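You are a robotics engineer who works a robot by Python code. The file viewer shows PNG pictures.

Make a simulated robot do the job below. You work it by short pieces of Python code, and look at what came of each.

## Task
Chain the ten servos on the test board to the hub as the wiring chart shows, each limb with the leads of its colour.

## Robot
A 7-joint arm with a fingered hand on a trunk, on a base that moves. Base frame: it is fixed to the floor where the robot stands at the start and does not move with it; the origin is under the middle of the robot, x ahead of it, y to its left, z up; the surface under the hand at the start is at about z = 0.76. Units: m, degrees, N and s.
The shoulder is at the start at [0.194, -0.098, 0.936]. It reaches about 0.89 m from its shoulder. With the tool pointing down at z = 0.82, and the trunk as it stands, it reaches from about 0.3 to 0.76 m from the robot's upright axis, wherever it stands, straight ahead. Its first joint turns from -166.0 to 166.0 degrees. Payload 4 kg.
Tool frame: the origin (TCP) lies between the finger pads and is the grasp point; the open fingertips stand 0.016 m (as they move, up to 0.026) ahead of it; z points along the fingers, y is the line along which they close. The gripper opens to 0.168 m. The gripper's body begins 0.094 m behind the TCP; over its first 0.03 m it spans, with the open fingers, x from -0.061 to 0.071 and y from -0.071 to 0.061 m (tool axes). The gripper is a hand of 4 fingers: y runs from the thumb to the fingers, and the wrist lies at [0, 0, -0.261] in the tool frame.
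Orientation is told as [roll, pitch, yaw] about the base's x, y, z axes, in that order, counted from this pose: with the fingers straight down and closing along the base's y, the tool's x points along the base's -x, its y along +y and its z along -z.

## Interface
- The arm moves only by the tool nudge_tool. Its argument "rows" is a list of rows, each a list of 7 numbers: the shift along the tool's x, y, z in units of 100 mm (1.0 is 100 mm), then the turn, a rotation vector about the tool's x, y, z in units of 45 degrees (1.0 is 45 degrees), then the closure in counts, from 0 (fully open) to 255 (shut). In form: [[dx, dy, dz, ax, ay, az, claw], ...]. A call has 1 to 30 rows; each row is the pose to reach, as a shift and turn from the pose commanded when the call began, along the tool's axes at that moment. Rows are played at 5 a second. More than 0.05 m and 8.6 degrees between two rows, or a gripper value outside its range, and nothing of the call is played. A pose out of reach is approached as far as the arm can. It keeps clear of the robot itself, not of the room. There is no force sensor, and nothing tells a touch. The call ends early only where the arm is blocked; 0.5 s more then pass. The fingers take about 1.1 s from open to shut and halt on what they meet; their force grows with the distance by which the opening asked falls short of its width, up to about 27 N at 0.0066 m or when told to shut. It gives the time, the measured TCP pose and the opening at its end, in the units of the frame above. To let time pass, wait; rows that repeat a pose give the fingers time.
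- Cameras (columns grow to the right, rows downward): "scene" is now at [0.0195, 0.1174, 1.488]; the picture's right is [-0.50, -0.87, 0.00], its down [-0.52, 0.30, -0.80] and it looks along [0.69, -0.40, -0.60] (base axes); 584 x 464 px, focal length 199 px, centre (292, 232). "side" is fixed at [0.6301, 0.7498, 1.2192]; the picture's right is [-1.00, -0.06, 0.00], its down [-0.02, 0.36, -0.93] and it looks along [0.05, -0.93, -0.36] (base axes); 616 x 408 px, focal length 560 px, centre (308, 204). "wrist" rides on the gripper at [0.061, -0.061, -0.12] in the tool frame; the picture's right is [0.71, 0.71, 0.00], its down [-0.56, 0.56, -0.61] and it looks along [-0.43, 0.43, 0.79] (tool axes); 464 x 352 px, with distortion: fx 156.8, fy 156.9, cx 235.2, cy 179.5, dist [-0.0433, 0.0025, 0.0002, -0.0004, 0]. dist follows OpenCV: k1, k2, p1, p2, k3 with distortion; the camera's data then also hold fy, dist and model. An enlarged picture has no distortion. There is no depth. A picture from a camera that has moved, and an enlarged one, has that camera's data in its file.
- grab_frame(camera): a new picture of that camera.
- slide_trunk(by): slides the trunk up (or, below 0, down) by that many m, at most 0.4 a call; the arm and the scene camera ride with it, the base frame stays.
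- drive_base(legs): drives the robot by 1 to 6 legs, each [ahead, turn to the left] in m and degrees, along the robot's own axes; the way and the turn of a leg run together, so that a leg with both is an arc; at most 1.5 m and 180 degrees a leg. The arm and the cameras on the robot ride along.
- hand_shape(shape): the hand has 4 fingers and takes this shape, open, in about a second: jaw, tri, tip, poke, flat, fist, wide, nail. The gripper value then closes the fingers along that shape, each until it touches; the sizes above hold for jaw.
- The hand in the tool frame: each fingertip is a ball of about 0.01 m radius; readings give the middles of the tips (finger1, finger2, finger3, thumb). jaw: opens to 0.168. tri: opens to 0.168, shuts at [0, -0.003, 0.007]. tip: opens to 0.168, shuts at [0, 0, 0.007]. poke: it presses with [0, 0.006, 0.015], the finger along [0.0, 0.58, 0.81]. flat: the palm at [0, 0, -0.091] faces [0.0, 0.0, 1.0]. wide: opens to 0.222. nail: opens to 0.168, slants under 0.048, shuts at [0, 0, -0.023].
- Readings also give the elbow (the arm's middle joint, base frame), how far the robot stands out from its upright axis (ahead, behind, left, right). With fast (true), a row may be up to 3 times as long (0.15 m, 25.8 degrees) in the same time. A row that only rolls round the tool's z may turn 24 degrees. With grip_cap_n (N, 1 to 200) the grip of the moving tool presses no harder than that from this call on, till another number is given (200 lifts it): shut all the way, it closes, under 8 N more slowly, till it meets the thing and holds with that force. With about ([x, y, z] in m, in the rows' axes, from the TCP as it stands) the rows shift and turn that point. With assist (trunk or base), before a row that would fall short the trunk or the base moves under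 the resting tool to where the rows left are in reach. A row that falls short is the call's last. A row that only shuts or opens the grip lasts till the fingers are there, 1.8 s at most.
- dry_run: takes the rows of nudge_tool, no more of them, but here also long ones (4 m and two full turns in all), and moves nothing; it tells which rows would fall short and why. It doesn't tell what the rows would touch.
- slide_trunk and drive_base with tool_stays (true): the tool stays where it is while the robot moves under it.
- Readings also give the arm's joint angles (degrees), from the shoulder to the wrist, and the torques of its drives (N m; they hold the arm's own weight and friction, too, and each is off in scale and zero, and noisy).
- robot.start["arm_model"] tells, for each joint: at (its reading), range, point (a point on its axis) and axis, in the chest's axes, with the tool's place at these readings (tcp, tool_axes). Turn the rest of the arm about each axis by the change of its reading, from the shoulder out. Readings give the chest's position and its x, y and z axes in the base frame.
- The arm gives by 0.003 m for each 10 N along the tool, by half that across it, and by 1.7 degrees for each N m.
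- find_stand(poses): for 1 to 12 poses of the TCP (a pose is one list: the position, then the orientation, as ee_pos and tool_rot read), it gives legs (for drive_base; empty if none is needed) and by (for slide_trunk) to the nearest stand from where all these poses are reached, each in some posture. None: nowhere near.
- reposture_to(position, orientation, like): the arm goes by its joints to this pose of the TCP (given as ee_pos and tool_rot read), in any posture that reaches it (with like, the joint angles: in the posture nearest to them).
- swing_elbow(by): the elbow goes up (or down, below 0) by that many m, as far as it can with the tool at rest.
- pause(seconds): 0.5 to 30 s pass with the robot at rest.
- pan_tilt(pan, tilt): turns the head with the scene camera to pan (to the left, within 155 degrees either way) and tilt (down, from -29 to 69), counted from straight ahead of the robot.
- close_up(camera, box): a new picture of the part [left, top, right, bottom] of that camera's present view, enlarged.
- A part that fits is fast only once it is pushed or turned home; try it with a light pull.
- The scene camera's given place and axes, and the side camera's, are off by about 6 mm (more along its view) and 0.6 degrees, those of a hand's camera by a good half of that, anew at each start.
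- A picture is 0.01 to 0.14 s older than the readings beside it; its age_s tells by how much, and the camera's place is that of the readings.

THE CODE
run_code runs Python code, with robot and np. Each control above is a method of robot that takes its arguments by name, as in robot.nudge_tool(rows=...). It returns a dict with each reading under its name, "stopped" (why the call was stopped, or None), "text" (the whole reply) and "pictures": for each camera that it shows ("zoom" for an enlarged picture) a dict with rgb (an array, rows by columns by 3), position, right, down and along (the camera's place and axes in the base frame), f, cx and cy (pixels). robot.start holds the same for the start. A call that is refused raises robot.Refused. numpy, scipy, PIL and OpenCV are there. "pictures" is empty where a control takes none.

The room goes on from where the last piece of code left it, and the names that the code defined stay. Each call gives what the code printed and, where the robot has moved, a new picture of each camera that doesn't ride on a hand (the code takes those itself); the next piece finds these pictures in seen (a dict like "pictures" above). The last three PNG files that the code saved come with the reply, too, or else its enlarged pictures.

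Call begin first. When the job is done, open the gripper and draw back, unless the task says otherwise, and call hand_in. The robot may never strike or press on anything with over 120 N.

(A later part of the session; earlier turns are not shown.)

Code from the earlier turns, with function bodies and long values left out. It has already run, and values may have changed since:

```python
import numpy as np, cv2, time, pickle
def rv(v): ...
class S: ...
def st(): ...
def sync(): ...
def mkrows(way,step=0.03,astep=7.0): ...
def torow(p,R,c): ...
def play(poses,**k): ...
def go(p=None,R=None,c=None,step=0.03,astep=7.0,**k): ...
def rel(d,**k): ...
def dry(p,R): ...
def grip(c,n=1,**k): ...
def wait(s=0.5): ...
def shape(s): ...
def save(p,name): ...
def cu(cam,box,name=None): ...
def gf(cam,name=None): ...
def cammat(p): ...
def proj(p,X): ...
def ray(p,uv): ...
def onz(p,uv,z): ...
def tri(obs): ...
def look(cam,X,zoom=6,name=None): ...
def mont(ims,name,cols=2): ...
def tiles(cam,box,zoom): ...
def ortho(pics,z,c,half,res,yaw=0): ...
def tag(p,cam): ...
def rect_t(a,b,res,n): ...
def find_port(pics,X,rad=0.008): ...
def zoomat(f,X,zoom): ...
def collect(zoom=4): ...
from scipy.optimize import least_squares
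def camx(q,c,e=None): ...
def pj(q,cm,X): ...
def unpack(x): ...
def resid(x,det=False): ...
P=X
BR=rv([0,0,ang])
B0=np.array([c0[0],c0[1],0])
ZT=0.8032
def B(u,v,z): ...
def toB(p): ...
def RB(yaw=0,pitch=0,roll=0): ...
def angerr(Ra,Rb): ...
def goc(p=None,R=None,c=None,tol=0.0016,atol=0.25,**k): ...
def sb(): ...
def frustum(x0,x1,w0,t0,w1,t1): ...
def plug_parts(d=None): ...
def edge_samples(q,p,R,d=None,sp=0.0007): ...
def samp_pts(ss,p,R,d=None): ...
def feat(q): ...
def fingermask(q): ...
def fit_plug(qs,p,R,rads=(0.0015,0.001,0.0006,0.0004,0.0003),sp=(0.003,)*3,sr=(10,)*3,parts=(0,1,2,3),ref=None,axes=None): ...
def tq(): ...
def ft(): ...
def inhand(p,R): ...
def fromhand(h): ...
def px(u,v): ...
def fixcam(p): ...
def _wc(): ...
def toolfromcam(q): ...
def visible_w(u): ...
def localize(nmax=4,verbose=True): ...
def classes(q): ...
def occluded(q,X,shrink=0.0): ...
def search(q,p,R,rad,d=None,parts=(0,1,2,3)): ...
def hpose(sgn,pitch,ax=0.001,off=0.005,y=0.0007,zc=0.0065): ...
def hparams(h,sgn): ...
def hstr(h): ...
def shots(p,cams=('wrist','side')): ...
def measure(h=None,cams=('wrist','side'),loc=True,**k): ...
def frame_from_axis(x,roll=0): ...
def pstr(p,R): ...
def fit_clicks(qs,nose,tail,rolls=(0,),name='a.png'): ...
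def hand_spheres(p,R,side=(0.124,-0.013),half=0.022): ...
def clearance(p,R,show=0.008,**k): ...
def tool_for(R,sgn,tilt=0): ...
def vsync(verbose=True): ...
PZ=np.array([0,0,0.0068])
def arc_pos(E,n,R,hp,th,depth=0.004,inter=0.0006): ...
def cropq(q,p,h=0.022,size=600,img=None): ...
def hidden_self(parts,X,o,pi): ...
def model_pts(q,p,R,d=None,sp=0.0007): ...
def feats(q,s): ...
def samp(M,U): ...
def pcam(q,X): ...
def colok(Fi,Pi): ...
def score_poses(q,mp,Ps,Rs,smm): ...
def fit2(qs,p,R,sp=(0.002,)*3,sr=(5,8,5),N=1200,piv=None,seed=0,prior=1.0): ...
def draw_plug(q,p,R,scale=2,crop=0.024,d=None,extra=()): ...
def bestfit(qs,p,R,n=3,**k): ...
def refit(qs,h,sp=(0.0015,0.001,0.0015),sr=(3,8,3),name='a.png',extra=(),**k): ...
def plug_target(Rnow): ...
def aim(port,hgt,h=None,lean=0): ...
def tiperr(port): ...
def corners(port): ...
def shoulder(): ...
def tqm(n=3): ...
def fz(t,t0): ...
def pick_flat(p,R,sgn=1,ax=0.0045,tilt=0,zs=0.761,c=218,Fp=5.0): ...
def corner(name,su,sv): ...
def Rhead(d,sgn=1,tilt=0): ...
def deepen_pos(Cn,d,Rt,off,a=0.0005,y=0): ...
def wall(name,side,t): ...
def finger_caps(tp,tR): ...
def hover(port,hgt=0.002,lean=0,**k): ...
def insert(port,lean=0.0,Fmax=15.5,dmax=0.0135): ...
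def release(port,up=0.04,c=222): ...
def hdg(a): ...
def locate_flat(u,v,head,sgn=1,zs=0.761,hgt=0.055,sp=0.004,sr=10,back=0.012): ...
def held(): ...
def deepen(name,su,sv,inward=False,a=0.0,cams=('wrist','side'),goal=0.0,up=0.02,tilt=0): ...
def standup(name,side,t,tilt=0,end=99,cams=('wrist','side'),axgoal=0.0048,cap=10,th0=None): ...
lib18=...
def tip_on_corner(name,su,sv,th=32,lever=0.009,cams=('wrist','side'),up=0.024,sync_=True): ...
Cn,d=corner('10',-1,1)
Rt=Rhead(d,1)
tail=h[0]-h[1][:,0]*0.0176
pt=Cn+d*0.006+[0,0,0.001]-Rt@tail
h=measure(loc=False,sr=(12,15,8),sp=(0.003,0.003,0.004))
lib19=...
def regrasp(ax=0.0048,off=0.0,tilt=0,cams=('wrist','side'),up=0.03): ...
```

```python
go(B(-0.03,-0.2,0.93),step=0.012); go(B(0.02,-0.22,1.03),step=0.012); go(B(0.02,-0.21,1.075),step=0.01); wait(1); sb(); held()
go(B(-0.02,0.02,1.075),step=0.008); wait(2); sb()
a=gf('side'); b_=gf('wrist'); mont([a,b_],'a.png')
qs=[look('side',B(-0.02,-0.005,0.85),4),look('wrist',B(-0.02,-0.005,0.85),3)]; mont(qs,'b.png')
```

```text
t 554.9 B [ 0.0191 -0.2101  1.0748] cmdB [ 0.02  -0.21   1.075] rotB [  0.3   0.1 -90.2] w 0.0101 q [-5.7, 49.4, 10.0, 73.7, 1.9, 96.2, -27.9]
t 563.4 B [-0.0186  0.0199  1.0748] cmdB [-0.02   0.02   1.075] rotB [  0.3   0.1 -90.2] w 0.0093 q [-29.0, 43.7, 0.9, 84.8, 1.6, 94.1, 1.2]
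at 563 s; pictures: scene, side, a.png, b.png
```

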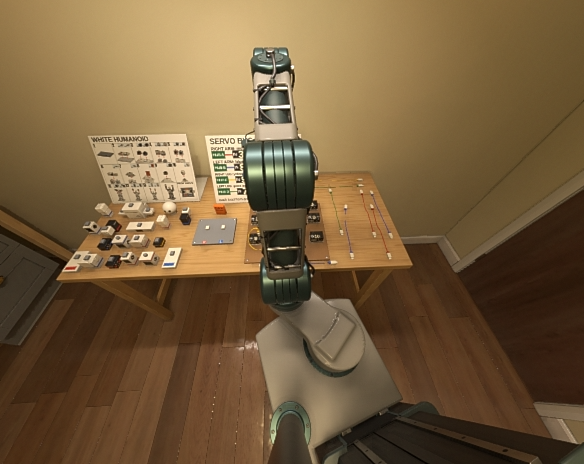

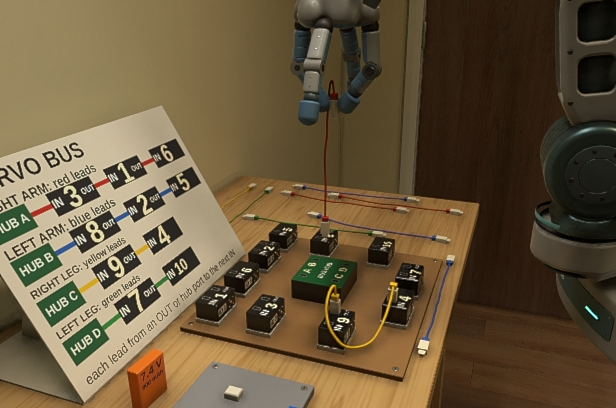

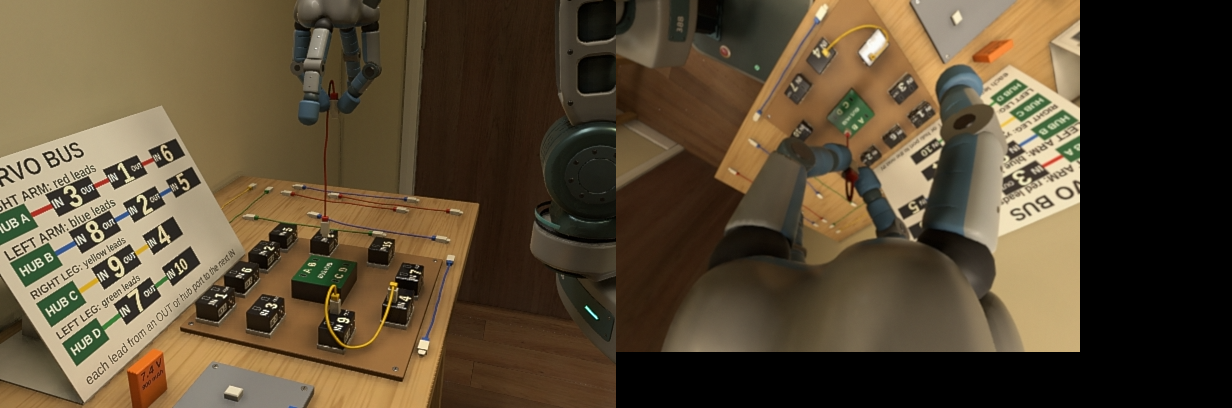

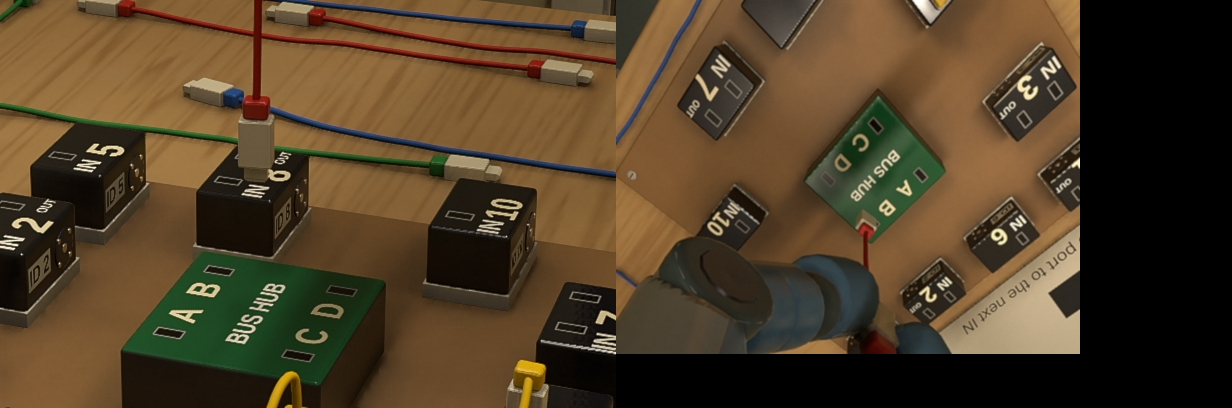

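```python
X,e=tri([(qs[0],(256,99)),(qs[1],(249,230))]); print(toB(X),e); hang=X-[0,0,0.0346]-S.p; print('tip offset',hang@BR)
T=B(-0.028,0.0,ZT)
go(T-hang+[0,0,0.012],step=0.005); wait(1.5)
go(T-hang+BR@[0.002,0,0.0],step=0.003)
go(T-hang+BR@[0.04,0.003,-0.028],step=0.005); wait(0.5); I=[look('side',B(0,0,0.82),4)]
go(B(0.10,0.04,0.96),step=0.008); wait(0.5); I.append(look('side',B(0,0,0.82),4))
go(B(0.128,0.056,0.86),step=0.008); wait(0.5); I.append(look('side',B(0.03,0,0.82),3)); mont(I,'b.png',3); held()
```

```text
[ 0.0032 -0.011   0.8882] [0.001150073226047076, 0.0011500732260468919]
tip offset [ 0.0218 -0.0309 -0.2212]
at 580 s; pictures: scene, side, b.png
```

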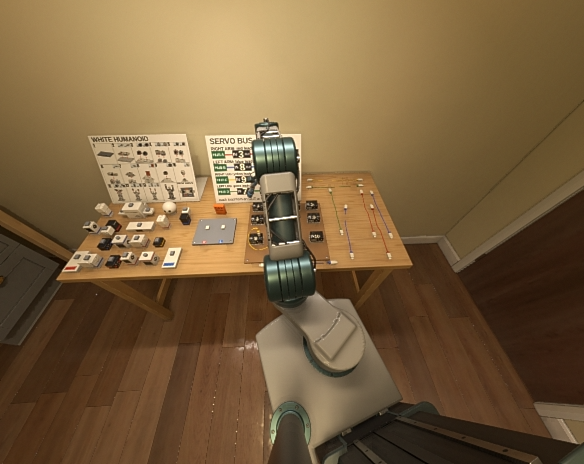

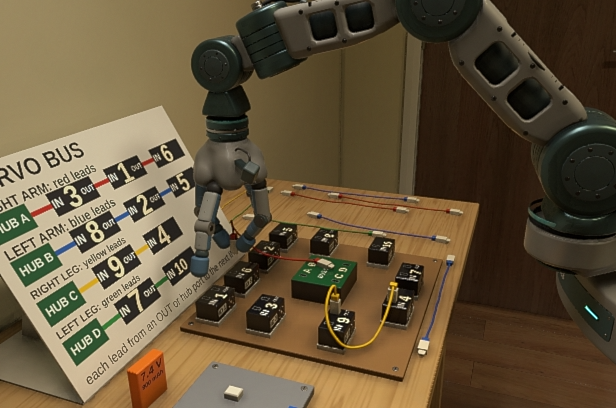

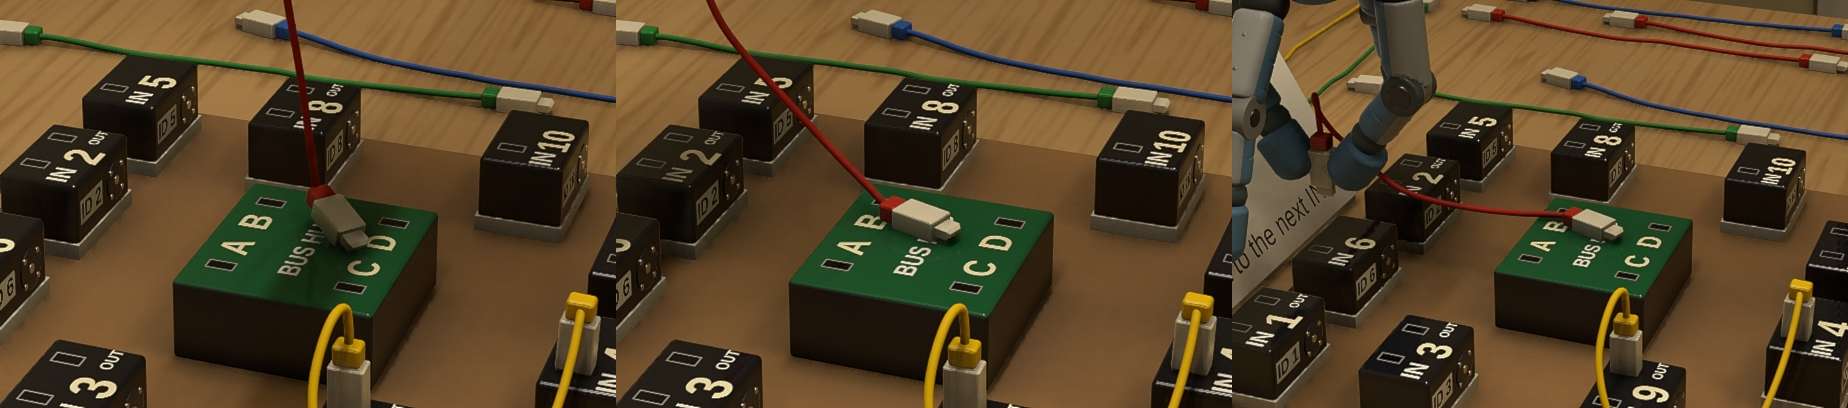

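```python
goc(B(0.132,0.056,0.842),RB(-90),step=0.005); vsync(); measure(loc=False,n=3)
hover('i6')
```

```text
loc ['o3', 'o1', 'i1', 'A'] d [-0.01  0.16 -1.06] sig [0.17 0.15 0.06] res 1.2 tcp-cmd [-0.01  0.59  0.22]
{'pitch': 91.1, 'ax': 0.0022, 'off': 0.0009, 'y': -0.0001} skew -1.9 roll 0.3 [0.43, 0.35] [(0.1, 0.5, -0.3), (0.1, 0.3, -0.8)]
rot [  1.9   1.1 -89.6] {'pinch+1/s6': np.float64(2.4), 'side-1/s2': np.float64(1.9), 'pinch-1/s6': np.float64(1.3)}
loc ['o3', 'o1', 'i1', 'A'] d [ 1.02 -0.75 -0.65] sig [0.12 0.14 0.06] res 1.1 tcp-cmd [ 0.53 -0.54 -0.34]
{'pitch': 89.7, 'ax': 0.0019, 'off': 0.0006, 'y': -0.0005} skew -4.1 roll 4.5 [0.4, 0.38] [(0.0, 0.1, -0.1), (0.4, 2.4, -1.1)]
  i6: tip du -0.55 dv 0.24 dz 1.92 mm; tilt about u 1.3 v 2.4 yaw -4.3
at 583 s; pictures: scene, side, a.png
```

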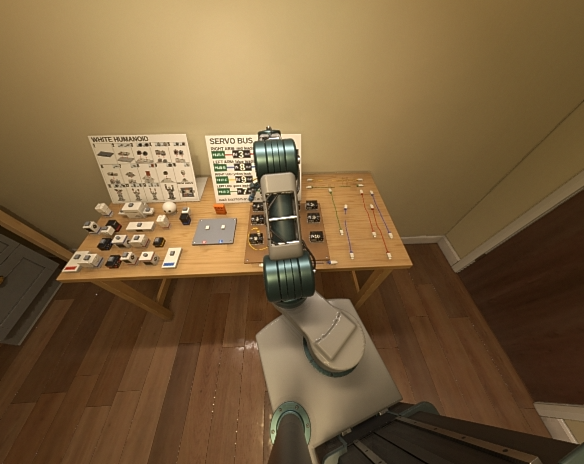

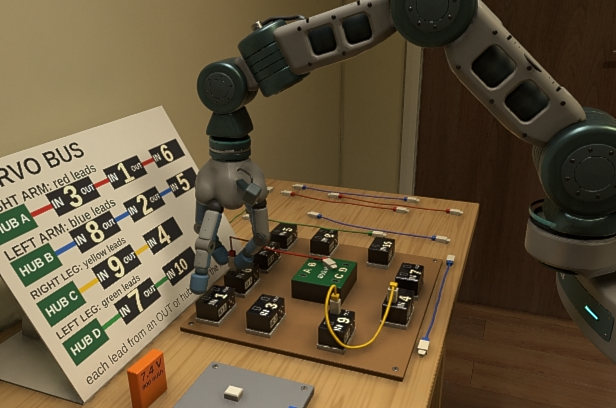

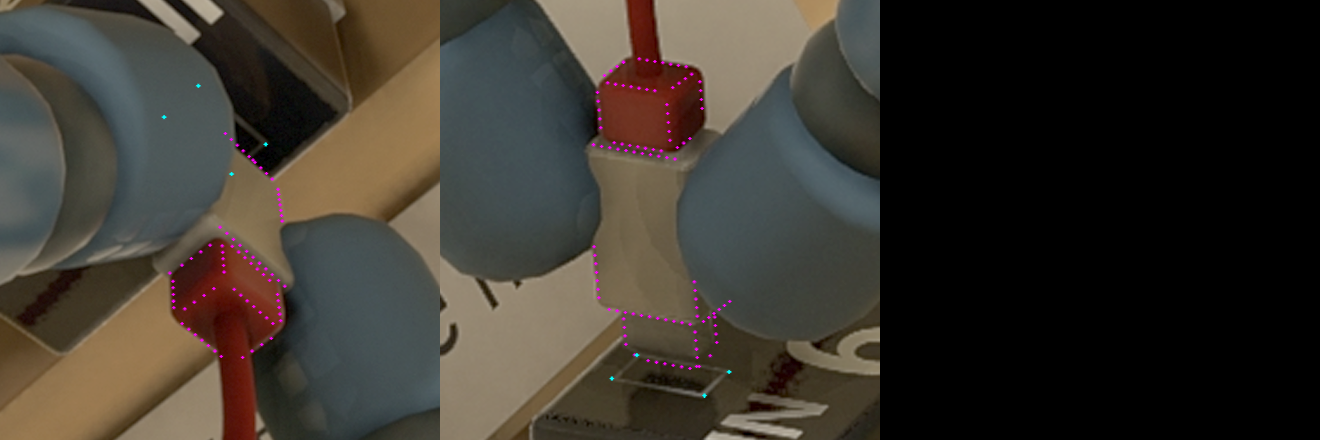

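```python
def hfrom(pitch,ax,off,y,skew=0,roll=0):
    p,R=hpose(S.sgn,pitch,ax,off,y)
    for i in range(3):
        R=R@rv([0,0,1])**1 if False else R
    best=least_squares(lambda a:[np.degrees(np.arcsin((R@rv([a[0],0,a[1]]))[1,0]))-skew,np.degrees(np.arcsin((R@rv([a[0],0,a[1]]))[1,2]))-roll],[0,0]).x
    return p,R@rv([best[0],0,best[1]])
measure(hfrom(91,0.0021,0.0009,-0.0002,-2,0),loc=False,sr=(1.0,2,1.0),sp=(0.0006,)*3,n=3,extra=corners('i6')); tiperr('i6'); I0=S.ims
ok=insert('i6'); mont(I0+S.ims,'b.png',4)
if ok: print(release('i6'))
```

```text
{'pitch': 90.6, 'ax': 0.0021, 'off': 0.0008, 'y': -0.0003} skew -2.9 roll -0.1 [0.44, 0.37] [(0.0, 0.0, -0.0), (0.1, 0.1, -0.0)]
  i6: tip du -0.02 dv -0.26 dz 1.73 mm; tilt about u 0.5 v 1.1 yaw 0.2
push [(2, 2.3, 1.5), (4, 4.7, 1.9), (6, 8.0, 1.0), (8, 9.4, 3.4), (9, 10.0, 4.9), (10, 9.7, 4.9), (11, 8.3, 6.5), (12, 8.6, 6.7)]
{'pitch': 90.5, 'ax': 0.0006, 'off': 0.0007, 'y': -0.0002} skew -2.0 roll -0.8 [0.43, 0.31] [(0.1, 0.3, -0.0), (0.1, 0.6, -0.0)]
  i6: tip du -0.11 dv 0.69 dz -6.83 mm; tilt about u 0.0 v -0.9 yaw 1.0
pull [3.7, 3.6, 0.9, -2.1, -3.1] [0.43, 0.32]
  i6: tip du -0.06 dv 0.78 dz -6.80 mm; tilt about u 0.2 v -1.2 yaw -0.2
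True
at 603 s; pictures: scene, side, b.png, a.png
```

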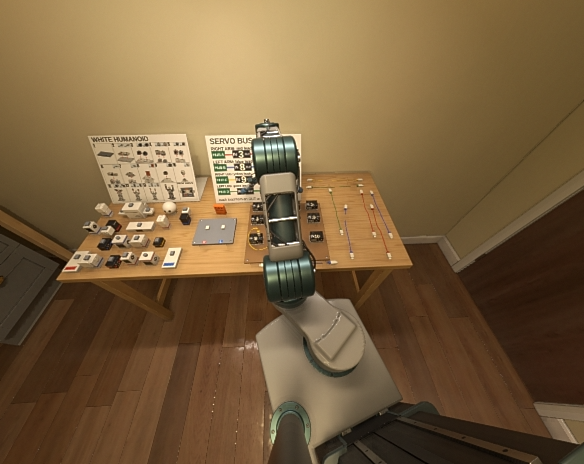

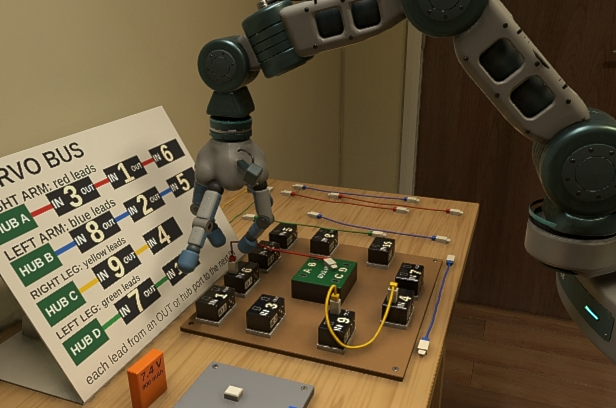

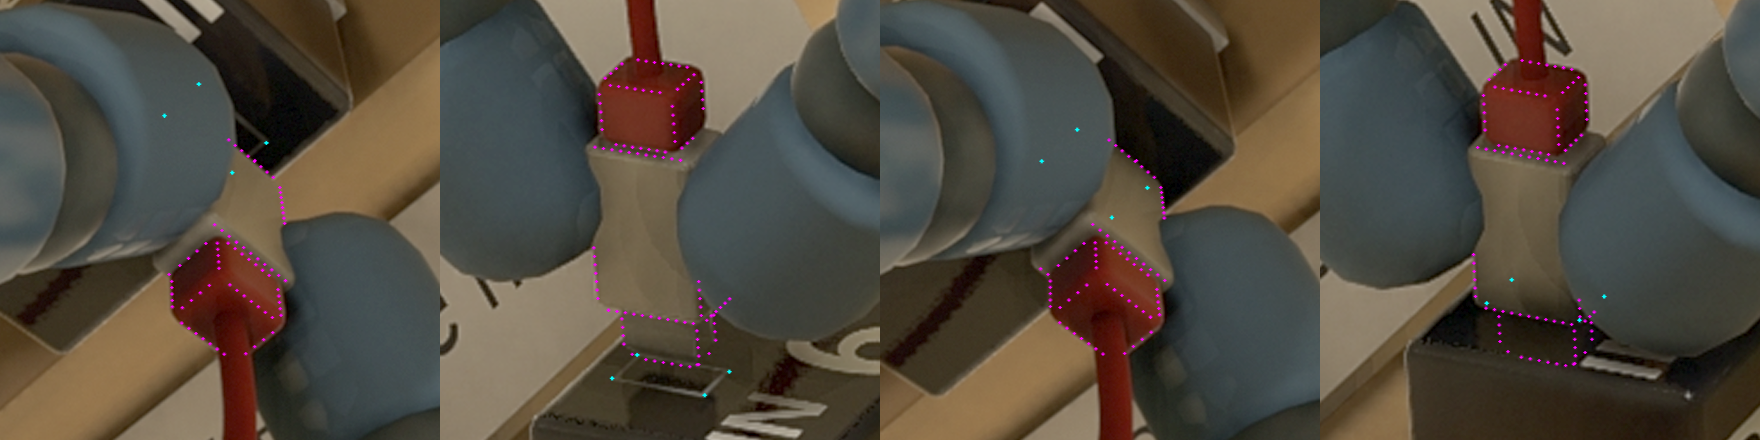

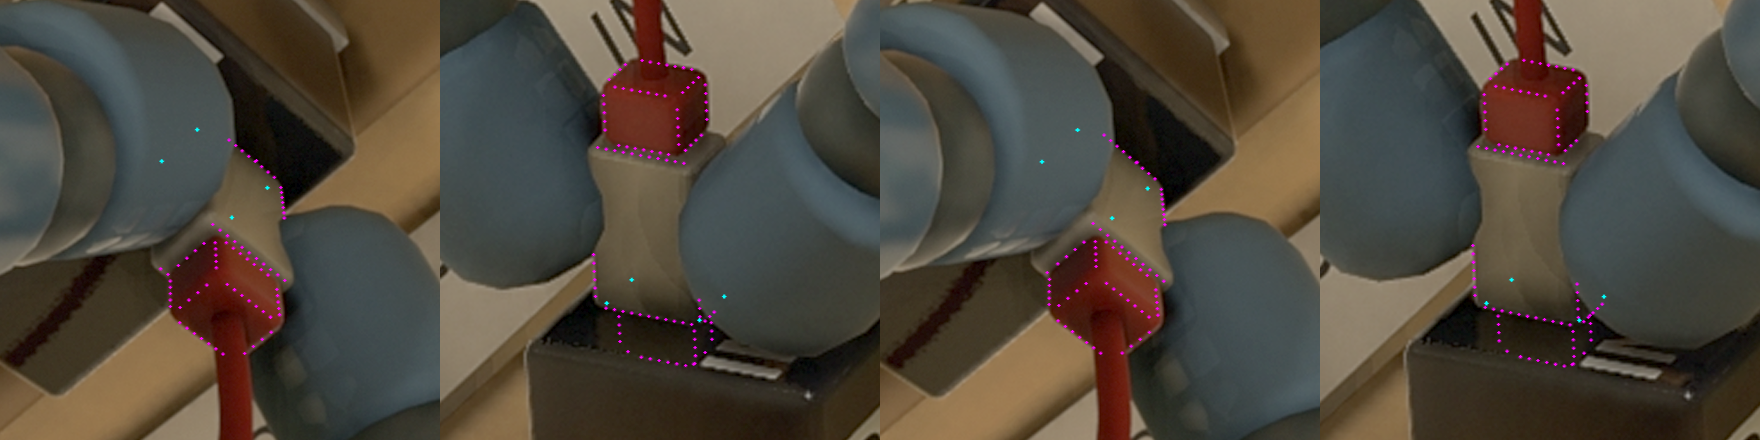

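```python
go(S.cp+[0,0,0.06],step=0.012); go(B(0.02,0.0,0.92),RB(-30))
q=look('side',B(0,0,0.807),6); save(q,'b.png'); 
w_=look('wrist',B(0,0,0.807),2); save(w_,'c.png')
```

```text
at 607 s; pictures: scene, side, b.png, c.png
```

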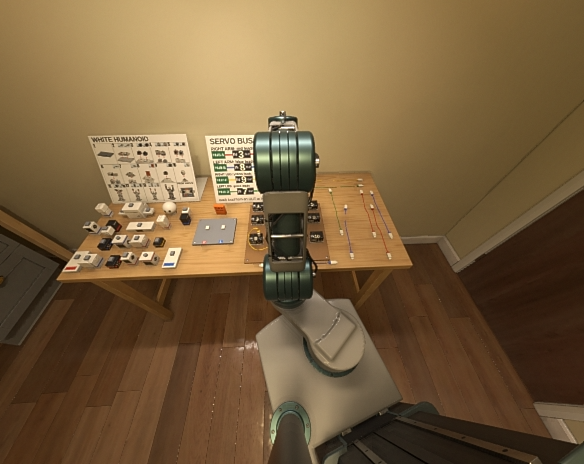

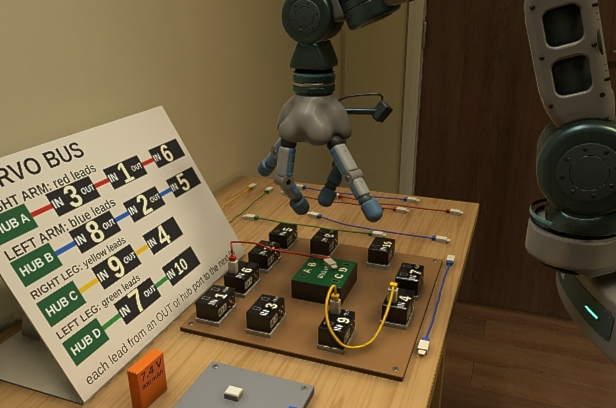

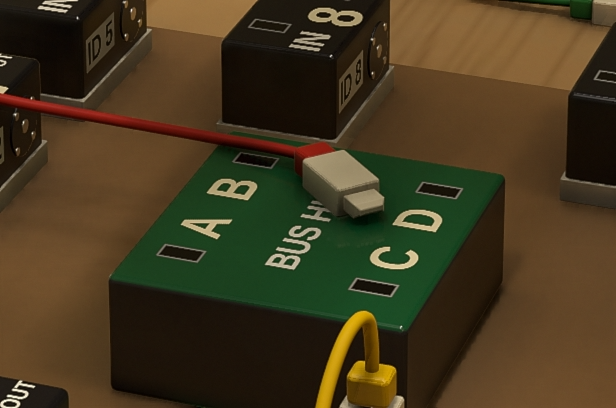

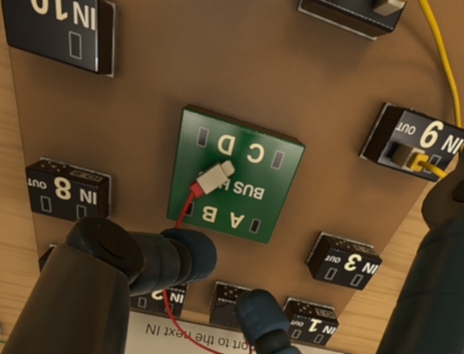

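```python
a_=onz(w_,(230,165),0.8072); b_=onz(w_,(194,191),0.8072); pm=toB((a_+b_)/2); dd=(a_-b_)@BR; hd=np.degrees(np.arctan2(dd[1],dd[0])); print(pm,hd)
p,R=locate_flat(pm[0],pm[1],hd,zs=ZT,hgt=0.06)
Rt=tool_for(R,1); print(clearance(np.r_[p[:2],ZT+0.0165],Rt,side=(0.112,-0.003)))
print(pick_flat(p,R,1,ax=0.0045,zs=ZT))
```

```text
[-0.0021 -0.0154  0.8072] 138.8537153857931
found B [-0.0034 -0.0155  0.8072] heading 137.1 down -0.0 roll 0.0 wide [-0.681 -0.732  0.   ] [0.5] [(0.0, 0.0, -0.0), (0.0, 0.0, -0.0)]
{'pinch+1/shub': np.float64(-0.0), 'pinch-1/shub': np.float64(0.0)}
seen B [-0.0017 -0.0149  0.8072] heading 137.3 down 0.3 roll 0.1 wide [-0.679 -0.734  0.002] [0.51] [(0.0, 0.0, -0.0)]
down -0.001 6.8 w=25.7 f2=[-0.2 20.9  6. ] th=[  0.3 -20.4   5.7] side=[124.2 -12.7] z=0.8202 tq=[-12.23, -3.7]
w=10.2 f2=[ 0.1 14.8  5.8] th=[  0.5 -12.7   6.7] side=[118.2  -6.6] z=0.8211 tq=[-12.46, -3.65]
w=7.2 f2=[ 0.5 14.3  7.3] th=[ -0.1 -13.5   7.4] side=[111.   -3.3] z=0.8356 tq=[-14.55, -4.55]
{'pitch': 0.5, 'ax': 0.006, 'off': 0.0068, 'y': 0.0001} skew 0.1 roll -0.6 [0.48] [(0.3, 0.6, -0.3)]
True
at 619 s; pictures: scene, side, a.png
```

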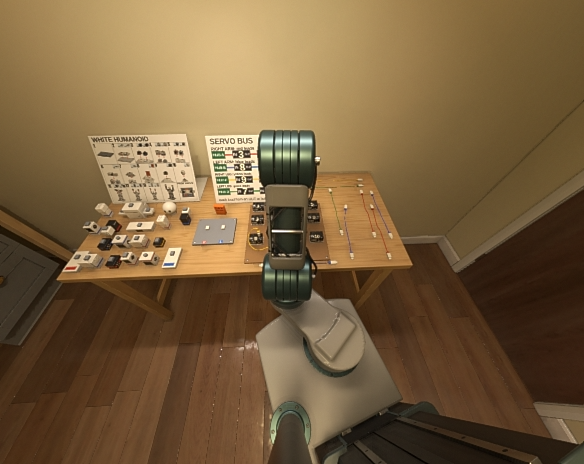

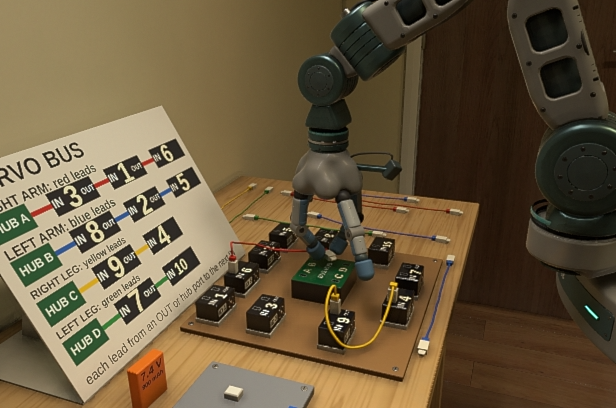

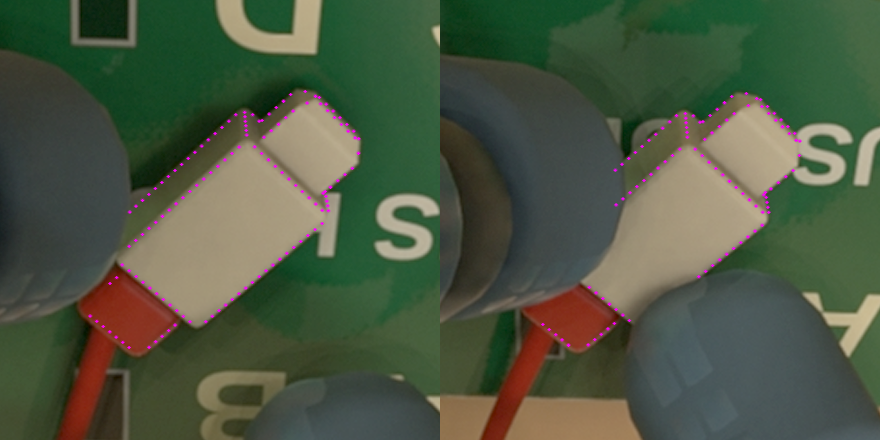

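```python
lib20=r'''
def lay_on_corner(name,su,sv,inside=0.0065,cams=('wrist','side'),tilt=0):
    """nose inward; the body's centre lies `inside` within the apex"""
    Cn,d=corner(name,su,sv); Rt=Rhead(-d,S.sgn,tilt); pc=Cn-d*inside+[0,0,0.004]
    def pos(): return pc-Rt@S.h[0]
    c=clearance(pos()-[0,0,0.006],Rt,side=(0.112,-0.003),half=0.015,show=0.004); print(c); assert all(v>-2.5 for v in c.values())
    go(np.r_[pos()[:2],max(S.cp[2],0.83)],Rt,step=0.007,astep=4); go(pos()+[0,0,0.005],step=0.004); wait(0.5); held(); vsync()
    measure(loc=False,cams=cams,n=2); I=S.ims
    go(pos()+[0,0,0.002],step=0.002); go(pos()-[0,0,0.0008],step=0.001); wait(0.5); grip(226); wait(0.8); vsync(False)
    measure(loc=False,cams=cams,n=2,sr=(4,5,6),sp=(0.002,0.002,0.002)); print(pstr(*S.pl),'inside',round(float((Cn-S.pl[0])@d),4)); mont(I+S.ims,'a.png',4)
'''
open('lib20.py','w').write(lib20); exec(lib20)
lay_on_corner('hub',1,-1)
```

```text
{'side+1/shub': np.float64(3.8), 'pinch+1/shub': np.float64(1.5), 'side-1/s5': np.float64(3.8), 'pinch-1/shub': np.float64(1.7)}
loc ['D', 'i10', 'C', 'A'] d [ 0.97  0.48 -0.62] sig [0.13 0.13 0.04] res 2.3 tcp-cmd [ 0.79 -1.55 -1.52]
{'pitch': 1.3, 'ax': 0.006, 'off': 0.007, 'y': 0.0001} skew 0.7 roll 1.4 [0.52, 0.35] [(0.0, 0.1, -0.0)]
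{'pitch': -8.1, 'ax': 0.0059, 'off': 0.0041, 'y': 0.003} skew 11.1 roll -2.0 [0.07, 0.05] [(0.2, 1.1, -1.5)]
B [ 0.037  -0.0372  0.8116] heading 123.9 down -7.9 roll -0.7 wide [-0.831 -0.556 -0.012] inside 0.0076
at 626 s; pictures: scene, side, a.png
```

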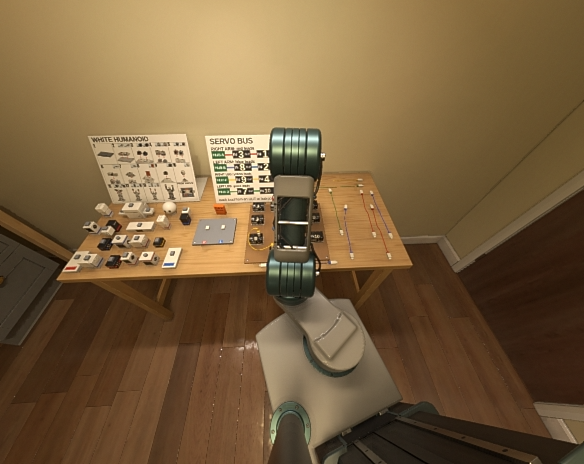

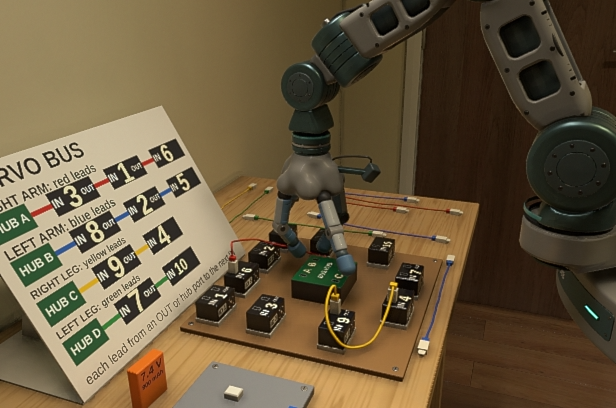

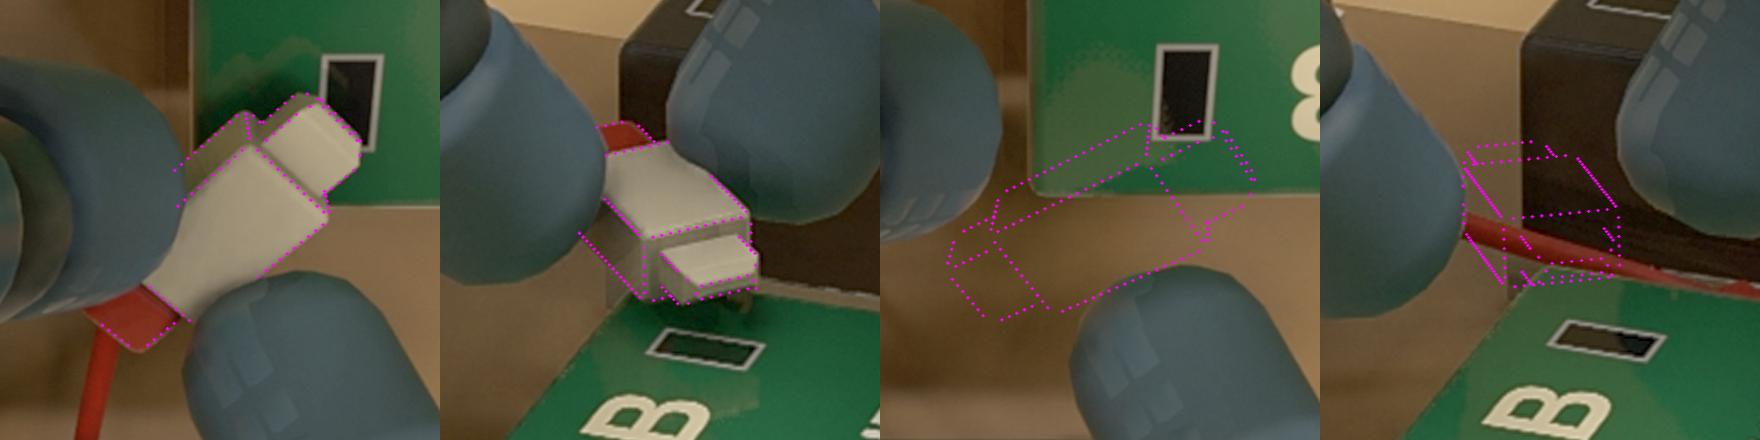

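```python
go(S.cp+[0,0,0.06],step=0.008); goc(B(0.03,-0.03,0.90),RB(-45),c=200); localize()
w_=look('wrist',B(0.0,-0.07,0.775),2,'c.png'); q=look('side',B(0.03,-0.06,0.79),3,'b.png')
```

```text
loc ['D', 'C', 'B', 'i10', 'A'] d [ 0.03 -0.43  0.22] sig [0.19 0.22 0.08] res 0.7 tcp-cmd [ 0.03 -0.3   0.48]
at 631 s; pictures: scene, side, c.png, b.png
```

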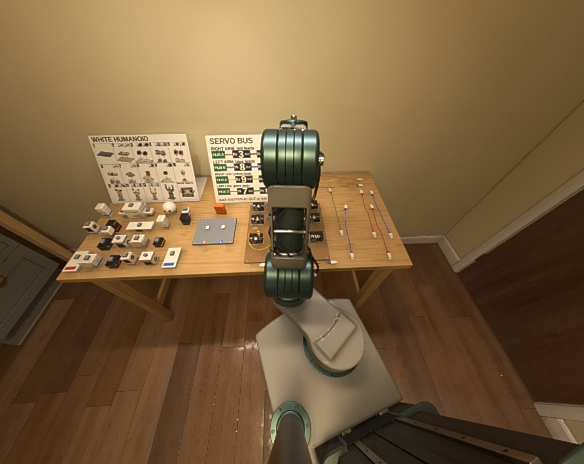

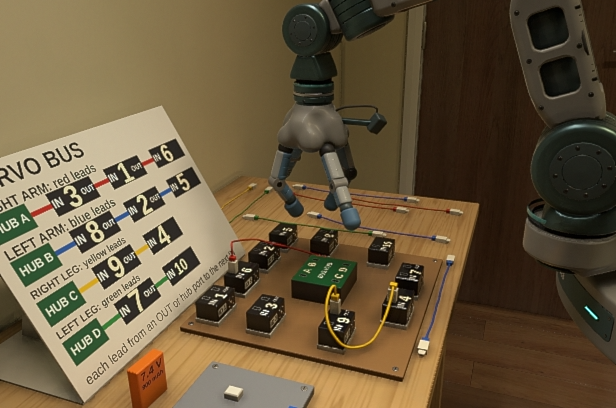

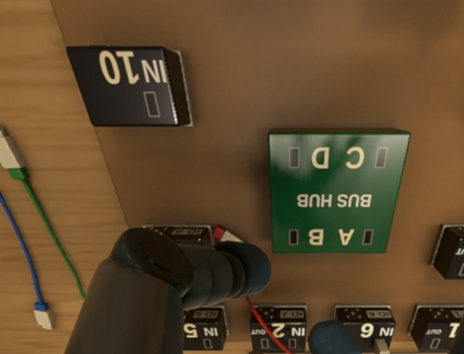

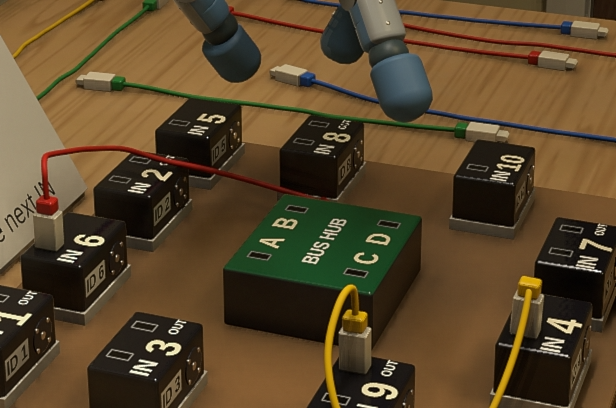

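```python
lib21=r'''
def colmask(q,c):
    I=cv2.GaussianBlur(q['rgb'].astype(np.float32),(0,0),0.7)+8; gr=np.log(I[...,1]/I[...,0]); br=np.log(I[...,2]/I[...,0])
    return {'red':(gr<-0.85)&(I[...,0]>45),'yellow':(br<-1.25)&(gr>-0.5)&(I[...,0]>70),'green':(gr>0.25)&(gr-br>0.45),'blue':(br>0.5)}[c]
def trace(qs,c,lo,hi,res=0.0015):
    """board-frame points inside the box that all views see in the cable's colour"""
    G=np.stack(np.meshgrid(*[np.arange(a,b,res) for a,b in zip(lo,hi)],indexing='ij'),-1).reshape(-1,3); X=G@BR.T+B0; ok=np.ones(len(G),bool)
    for q in qs:
        m=colmask(q,c); u=np.atleast_2d(proj(q,X)).round().astype(int); H,W=m.shape; ins=(u>=0).all(1)&(u<[W,H]).all(1); u=np.clip(u,0,[W-1,H-1]); ok&=ins&m[u[:,1],u[:,0]]
    return G[ok]
def along(G,axis,step=0.008):
    out=[]
    for a in np.arange(G[:,axis].min(),G[:,axis].max(),step):
        g=G[np.abs(G[:,axis]-a)<0.0016]
        if len(g): out.append(np.r_[np.median(g,0),np.ptp(g,axis=0).max()])
    return np.array(out)
'''
open('lib21.py','w').write(lib21); exec(lib21)
goc(B(0.10,-0.06,0.91),RB(-45),c=150); localize()
w_=look('wrist',B(0.06,-0.04,0.80),2,'c.png'); q=look('side',B(0.06,-0.03,0.80),4,'b.png')
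G=trace([w_,q],'red',(0,-0.11,0.769),(0.15,0.07,0.86)); print(along(G,0))
```

```text
goc off [-1.4679  0.1132  1.1   ] [ 0.1389 -0.2659  0.0529]
loc ['B', 'i8', 'o8', 'A', 'C', 'o2', 'i2', 'i5'] d [ 0.34 -0.97 -0.35] sig [0.19 0.2  0.06] res 1.7 tcp-cmd [-0.95  0.17  0.24]
[[ 0.045  -0.0875  0.781   0.003 ]
 [ 0.051  -0.0845  0.7832  0.0045]
 [ 0.0592 -0.0815  0.7855  0.003 ]
 [ 0.0675 -0.077   0.7885  0.0045]
 [ 0.075  -0.074   0.7915  0.0045]
 [ 0.0833 -0.0695  0.7952  0.0045]
 [ 0.0915 -0.065   0.799   0.006 ]
 [ 0.1005 -0.0605  0.802   0.006 ]
 [ 0.1065 -0.056   0.805   0.0075]
 [ 0.1155  0.037   0.853   0.0945]
 [ 0.1245 -0.038   0.817   0.0915]
 [ 0.132   0.055   0.8275  0.0915]
 [ 0.141   0.0205  0.8395  0.0735]
 [ 0.1485  0.028   0.832   0.0075]]
at 634 s; pictures: scene, side, c.png, b.png
```

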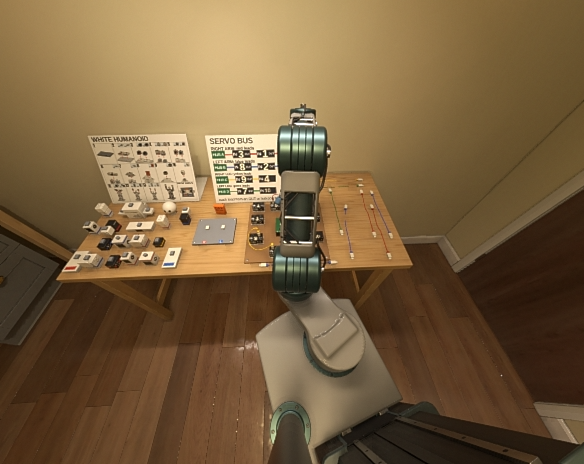

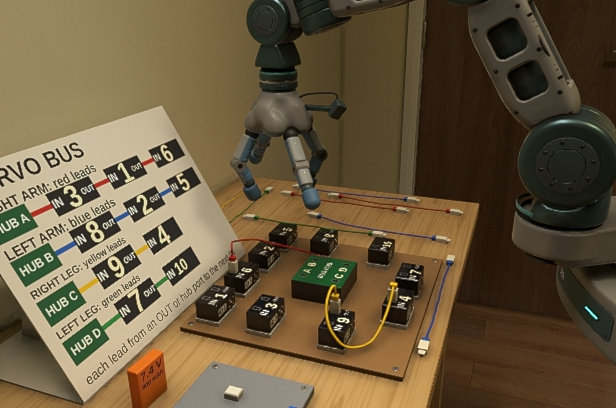

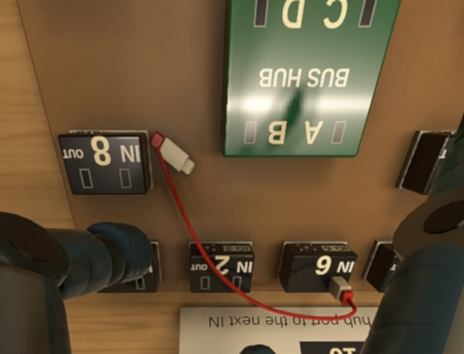

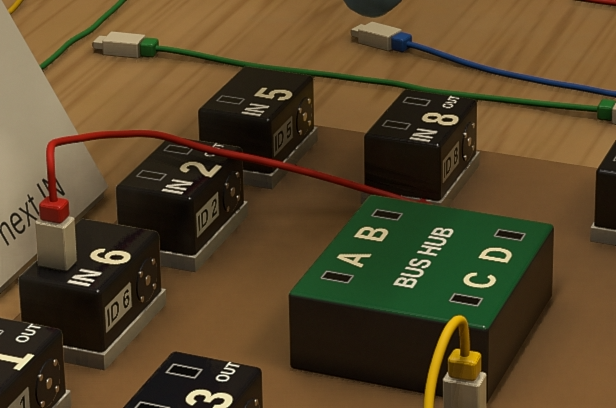

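```python
Xc=B(0.0855,-0.0683,0.796); best=None
for hd in (180,190,200,208,215,225):
    Rt=Rhead(hdg(hd)); g=Xc-[0,0,0.003]-Rt@PZ; print(hd,clearance(g,Rt,half=0.018),clearance(g,Rt,side=(0.11,-0.002),half=0.008))
```

```text
180 {'side-1/chart': np.float64(-8.7)} {'side-1/chart': np.float64(-5.5)}
190 {'side+1/s10': np.float64(3.6), 'side-1/chart': np.float64(-10.4), 'pinch-1/s5': np.float64(4.3)} {'side-1/chart': np.float64(-4.1)}
200 {'side+1/s10': np.float64(4.6), 'side-1/chart': np.float64(-5.8), 'pinch-1/s5': np.float64(0.1)} {'side-1/chart': np.float64(0.2), 'pinch-1/s2': np.float64(7.4), 'pinch-1/s5': np.float64(7.2)}
208 {'side-1/chart': np.float64(0.3), 'pinch-1/s5': np.float64(-2.3)} {'side-1/chart': np.float64(5.6), 'pinch-1/s2': np.float64(5.6), 'pinch-1/s5': np.float64(6.1)}
215 {'side-1/chart': np.float64(7.2), 'pinch-1/s2': np.float64(6.8), 'pinch-1/s5': np.float64(-3.2)} {'pinch-1/s2': np.float64(4.0), 'pinch-1/s5': np.float64(5.7)}
225 {'pinch-1/s2': np.float64(3.3), 'pinch-1/s5': np.float64(-1.8)} {'side+1/s8': np.float64(3.4), 'side-1/s6': np.float64(7.0), 'pinch-1/s2': np.float64(1.8), 'pinch-1/s5': np.float64(6.3)}
at 634 s; pictures: none, as the robot has not moved
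```

```python
C1=along(G[G[:,1]<0.02],1,0.006); print(C1)
res=[]
for i in range(1,len(C1)-1):
    t=C1[i+1,:3]-C1[i-1,:3]; h0=np.degrees(np.arctan2(t[1],t[0]))
    for dh in (-30,-15,0,15,30):
        Rt=Rhead(hdg(h0+180+dh)); g=B(*C1[i,:3])-[0,0,0.004]-Rt@PZ
        c=list(clearance(g,Rt,half=0.019,show=0.02).values())+list(clearance(g,Rt,side=(0.118,-0.008),half=0.009,show=0.02).values())
        res.append((min(c+[20]),i,round(h0+180+dh),dh))
print(sorted(res,reverse=True)[:25])
```

```text
[[ 0.0457 -0.0875  0.781   0.0045]
 [ 0.0555 -0.083   0.784   0.0135]
 [ 0.069  -0.077   0.79    0.0135]
 [ 0.081  -0.071   0.7945  0.012 ]
 [ 0.093  -0.065   0.799   0.0135]
 [ 0.1035 -0.059   0.8035  0.0105]
 [ 0.1095 -0.053   0.8065  0.012 ]
 [ 0.117  -0.047   0.8095  0.0105]
 [ 0.123  -0.041   0.814   0.006 ]
 [ 0.126  -0.035   0.8185  0.0075]
 [ 0.129  -0.029   0.8215  0.006 ]
 [ 0.132  -0.023   0.8245  0.006 ]
 [ 0.1365 -0.017   0.8275  0.003 ]
 [ 0.138  -0.011   0.829   0.0045]
 [ 0.1395 -0.005   0.8305  0.003 ]
 [ 0.141   0.001   0.8335  0.0015]
 [ 0.1418  0.007   0.835   0.003 ]
 [ 0.1425  0.013   0.838   0.003 ]
 [ 0.1425  0.019   0.8395  0.003 ]]
[(20, 17, 296, 30), (20, 17, 281, 15), (20, 17, 266, 0), (20, 15, 274, 15), (np.float64(19.9), 17, 251, -15), (np.float64(19.7), 16, 278, 15), (np.float64(19.4), 16, 293, 30), (np.float64(18.7), 16, 263, 0), (np.float64(18.7), 15, 259, 0), (np.float64(18.3), 15, 289, 30), (np.float64(18.1), 16, 248, -15), (np.float64(17.3), 15, 244, -15), (np.float64(15.6), 14, 271, 15), (np.float64(15.5), 14, 256, 0), (np.float64(14.1), 14, 286, 30), (np.float64(12.8), 14, 241, -15), (np.float64(12.5), 13, 256, 0), (np.float64(12.4), 13, 271, 15), (np.float64(12.3), 13, 241, -15), (np.float64(12.1), 13, 286, 30), (np.float64(10.7), 12, 243, 0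), (np.float64(10.6), 12, 273, 30), (np.float64(10.6), 12, 258, 15), (np.float64(7.6), 11, 268, 30), (np.float64(7.6), 11, 253, 15)]
at 634 s; pictures: none, as the robot has not moved
```

```python
Rt=Rhead(hdg(255)); g=B(0.138,-0.013,0.8285)-[0,0,0.008]-Rt@PZ; print(clearance(g,Rt,half=0.022))
goc(g+[0,0,0.04],Rt,c=212); go(g,step=0.005); grip(236); grip(253,grip_cap_n=3); wait(0.5); print(ft())
I=[look('wrist',S.p,3)]
go(B(0.10,-0.05,0.885),Rhead(hdg(245)),step=0.006); go(B(0.055,-0.068,0.935),Rhead(hdg(235)),step=0.006); wait(1)
I+=[look('wrist',S.p-[0,0,0.03],2),look('side',B(0.07,-0.03,0.87),3)]; mont(I,'a.png',3); sb()
```

```text
{}
goc off [ 0.1851  2.074  -2.2   ] [-0.0842  0.0539 -0.3471]
w=0.0 f2=[0.3 9.4 7.2] th=[-0.4 -6.   7.7] side=[114.7  -5. ] z=0.8283 tq=[-21.13, -5.09]
t 653.1 B [ 0.0555 -0.0647  0.9342] cmdB [ 0.055 -0.068  0.935] rotB [-0.3  0.  55. ] w 0.0 q [-6.9, 27.6, 10.2, 101.6, -0.1, 68.0, -148.3]
at 653 s; pictures: scene, side, a.png
```

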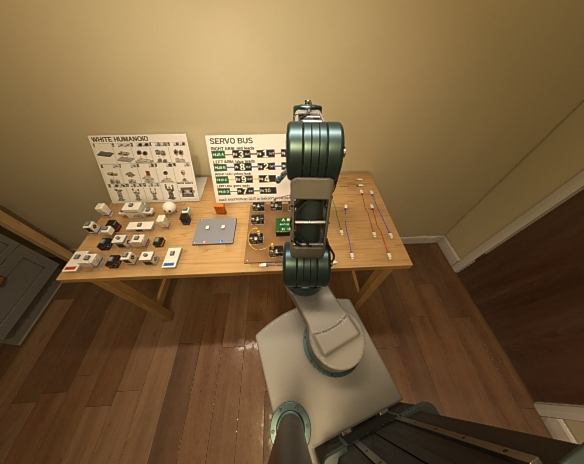

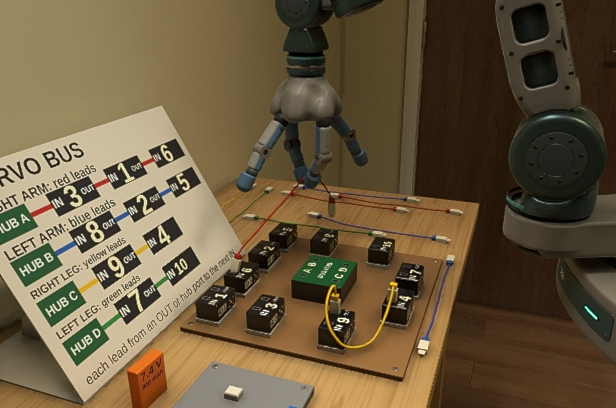

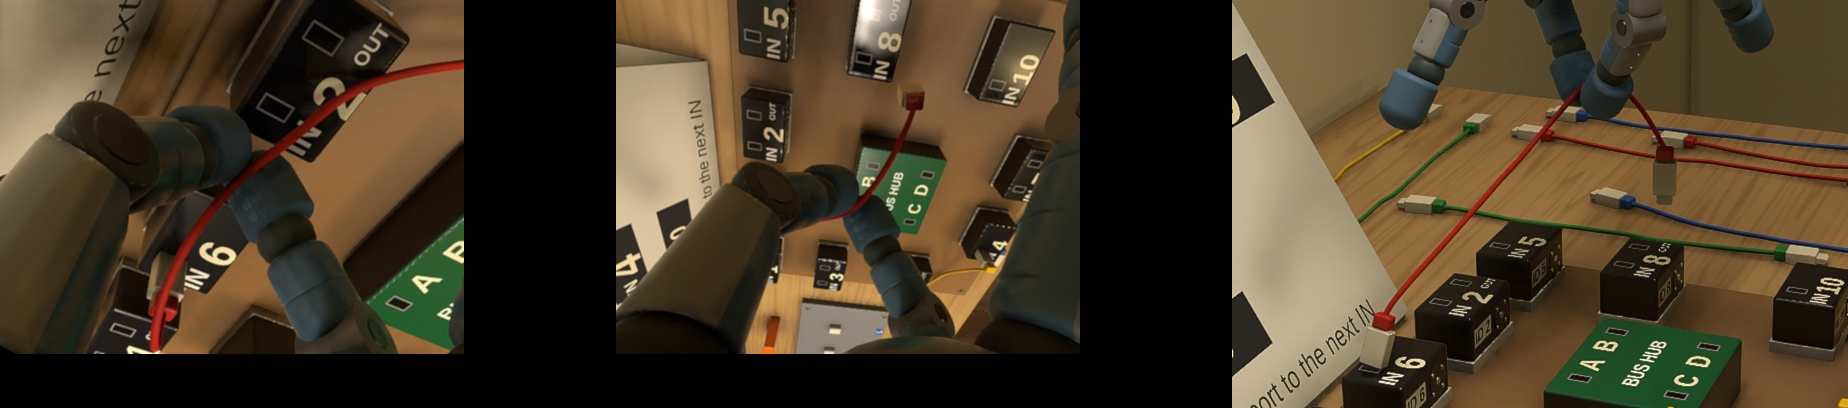

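```python
I=[look('side',P['i6']+[0,0,0.015],6)]
go(B(0.06,-0.03,0.925),step=0.006); wait(1)
I+=[look('side',P['i6']+[0,0,0.015],6),look('side',B(0.07,-0.03,0.87),3)]; mont(I,'a.png',3); sb(); print(ft())
```

```text
t 656.0 B [ 0.0599 -0.028   0.9246] cmdB [ 0.06  -0.03   0.925] rotB [-0.2 -0.2 55.1] w 0.0 q [-9.6, 25.6, 12.5, 100.3, -0.1, 66.9, -143.6]
w=0.0 f2=[-0.5  9.2  7.2] th=[-0.4 -6.   7.7] side=[111.6  -2.4] z=0.9246 tq=[-15.19, -5.27]
at 656 s; pictures: scene, side, a.png
```

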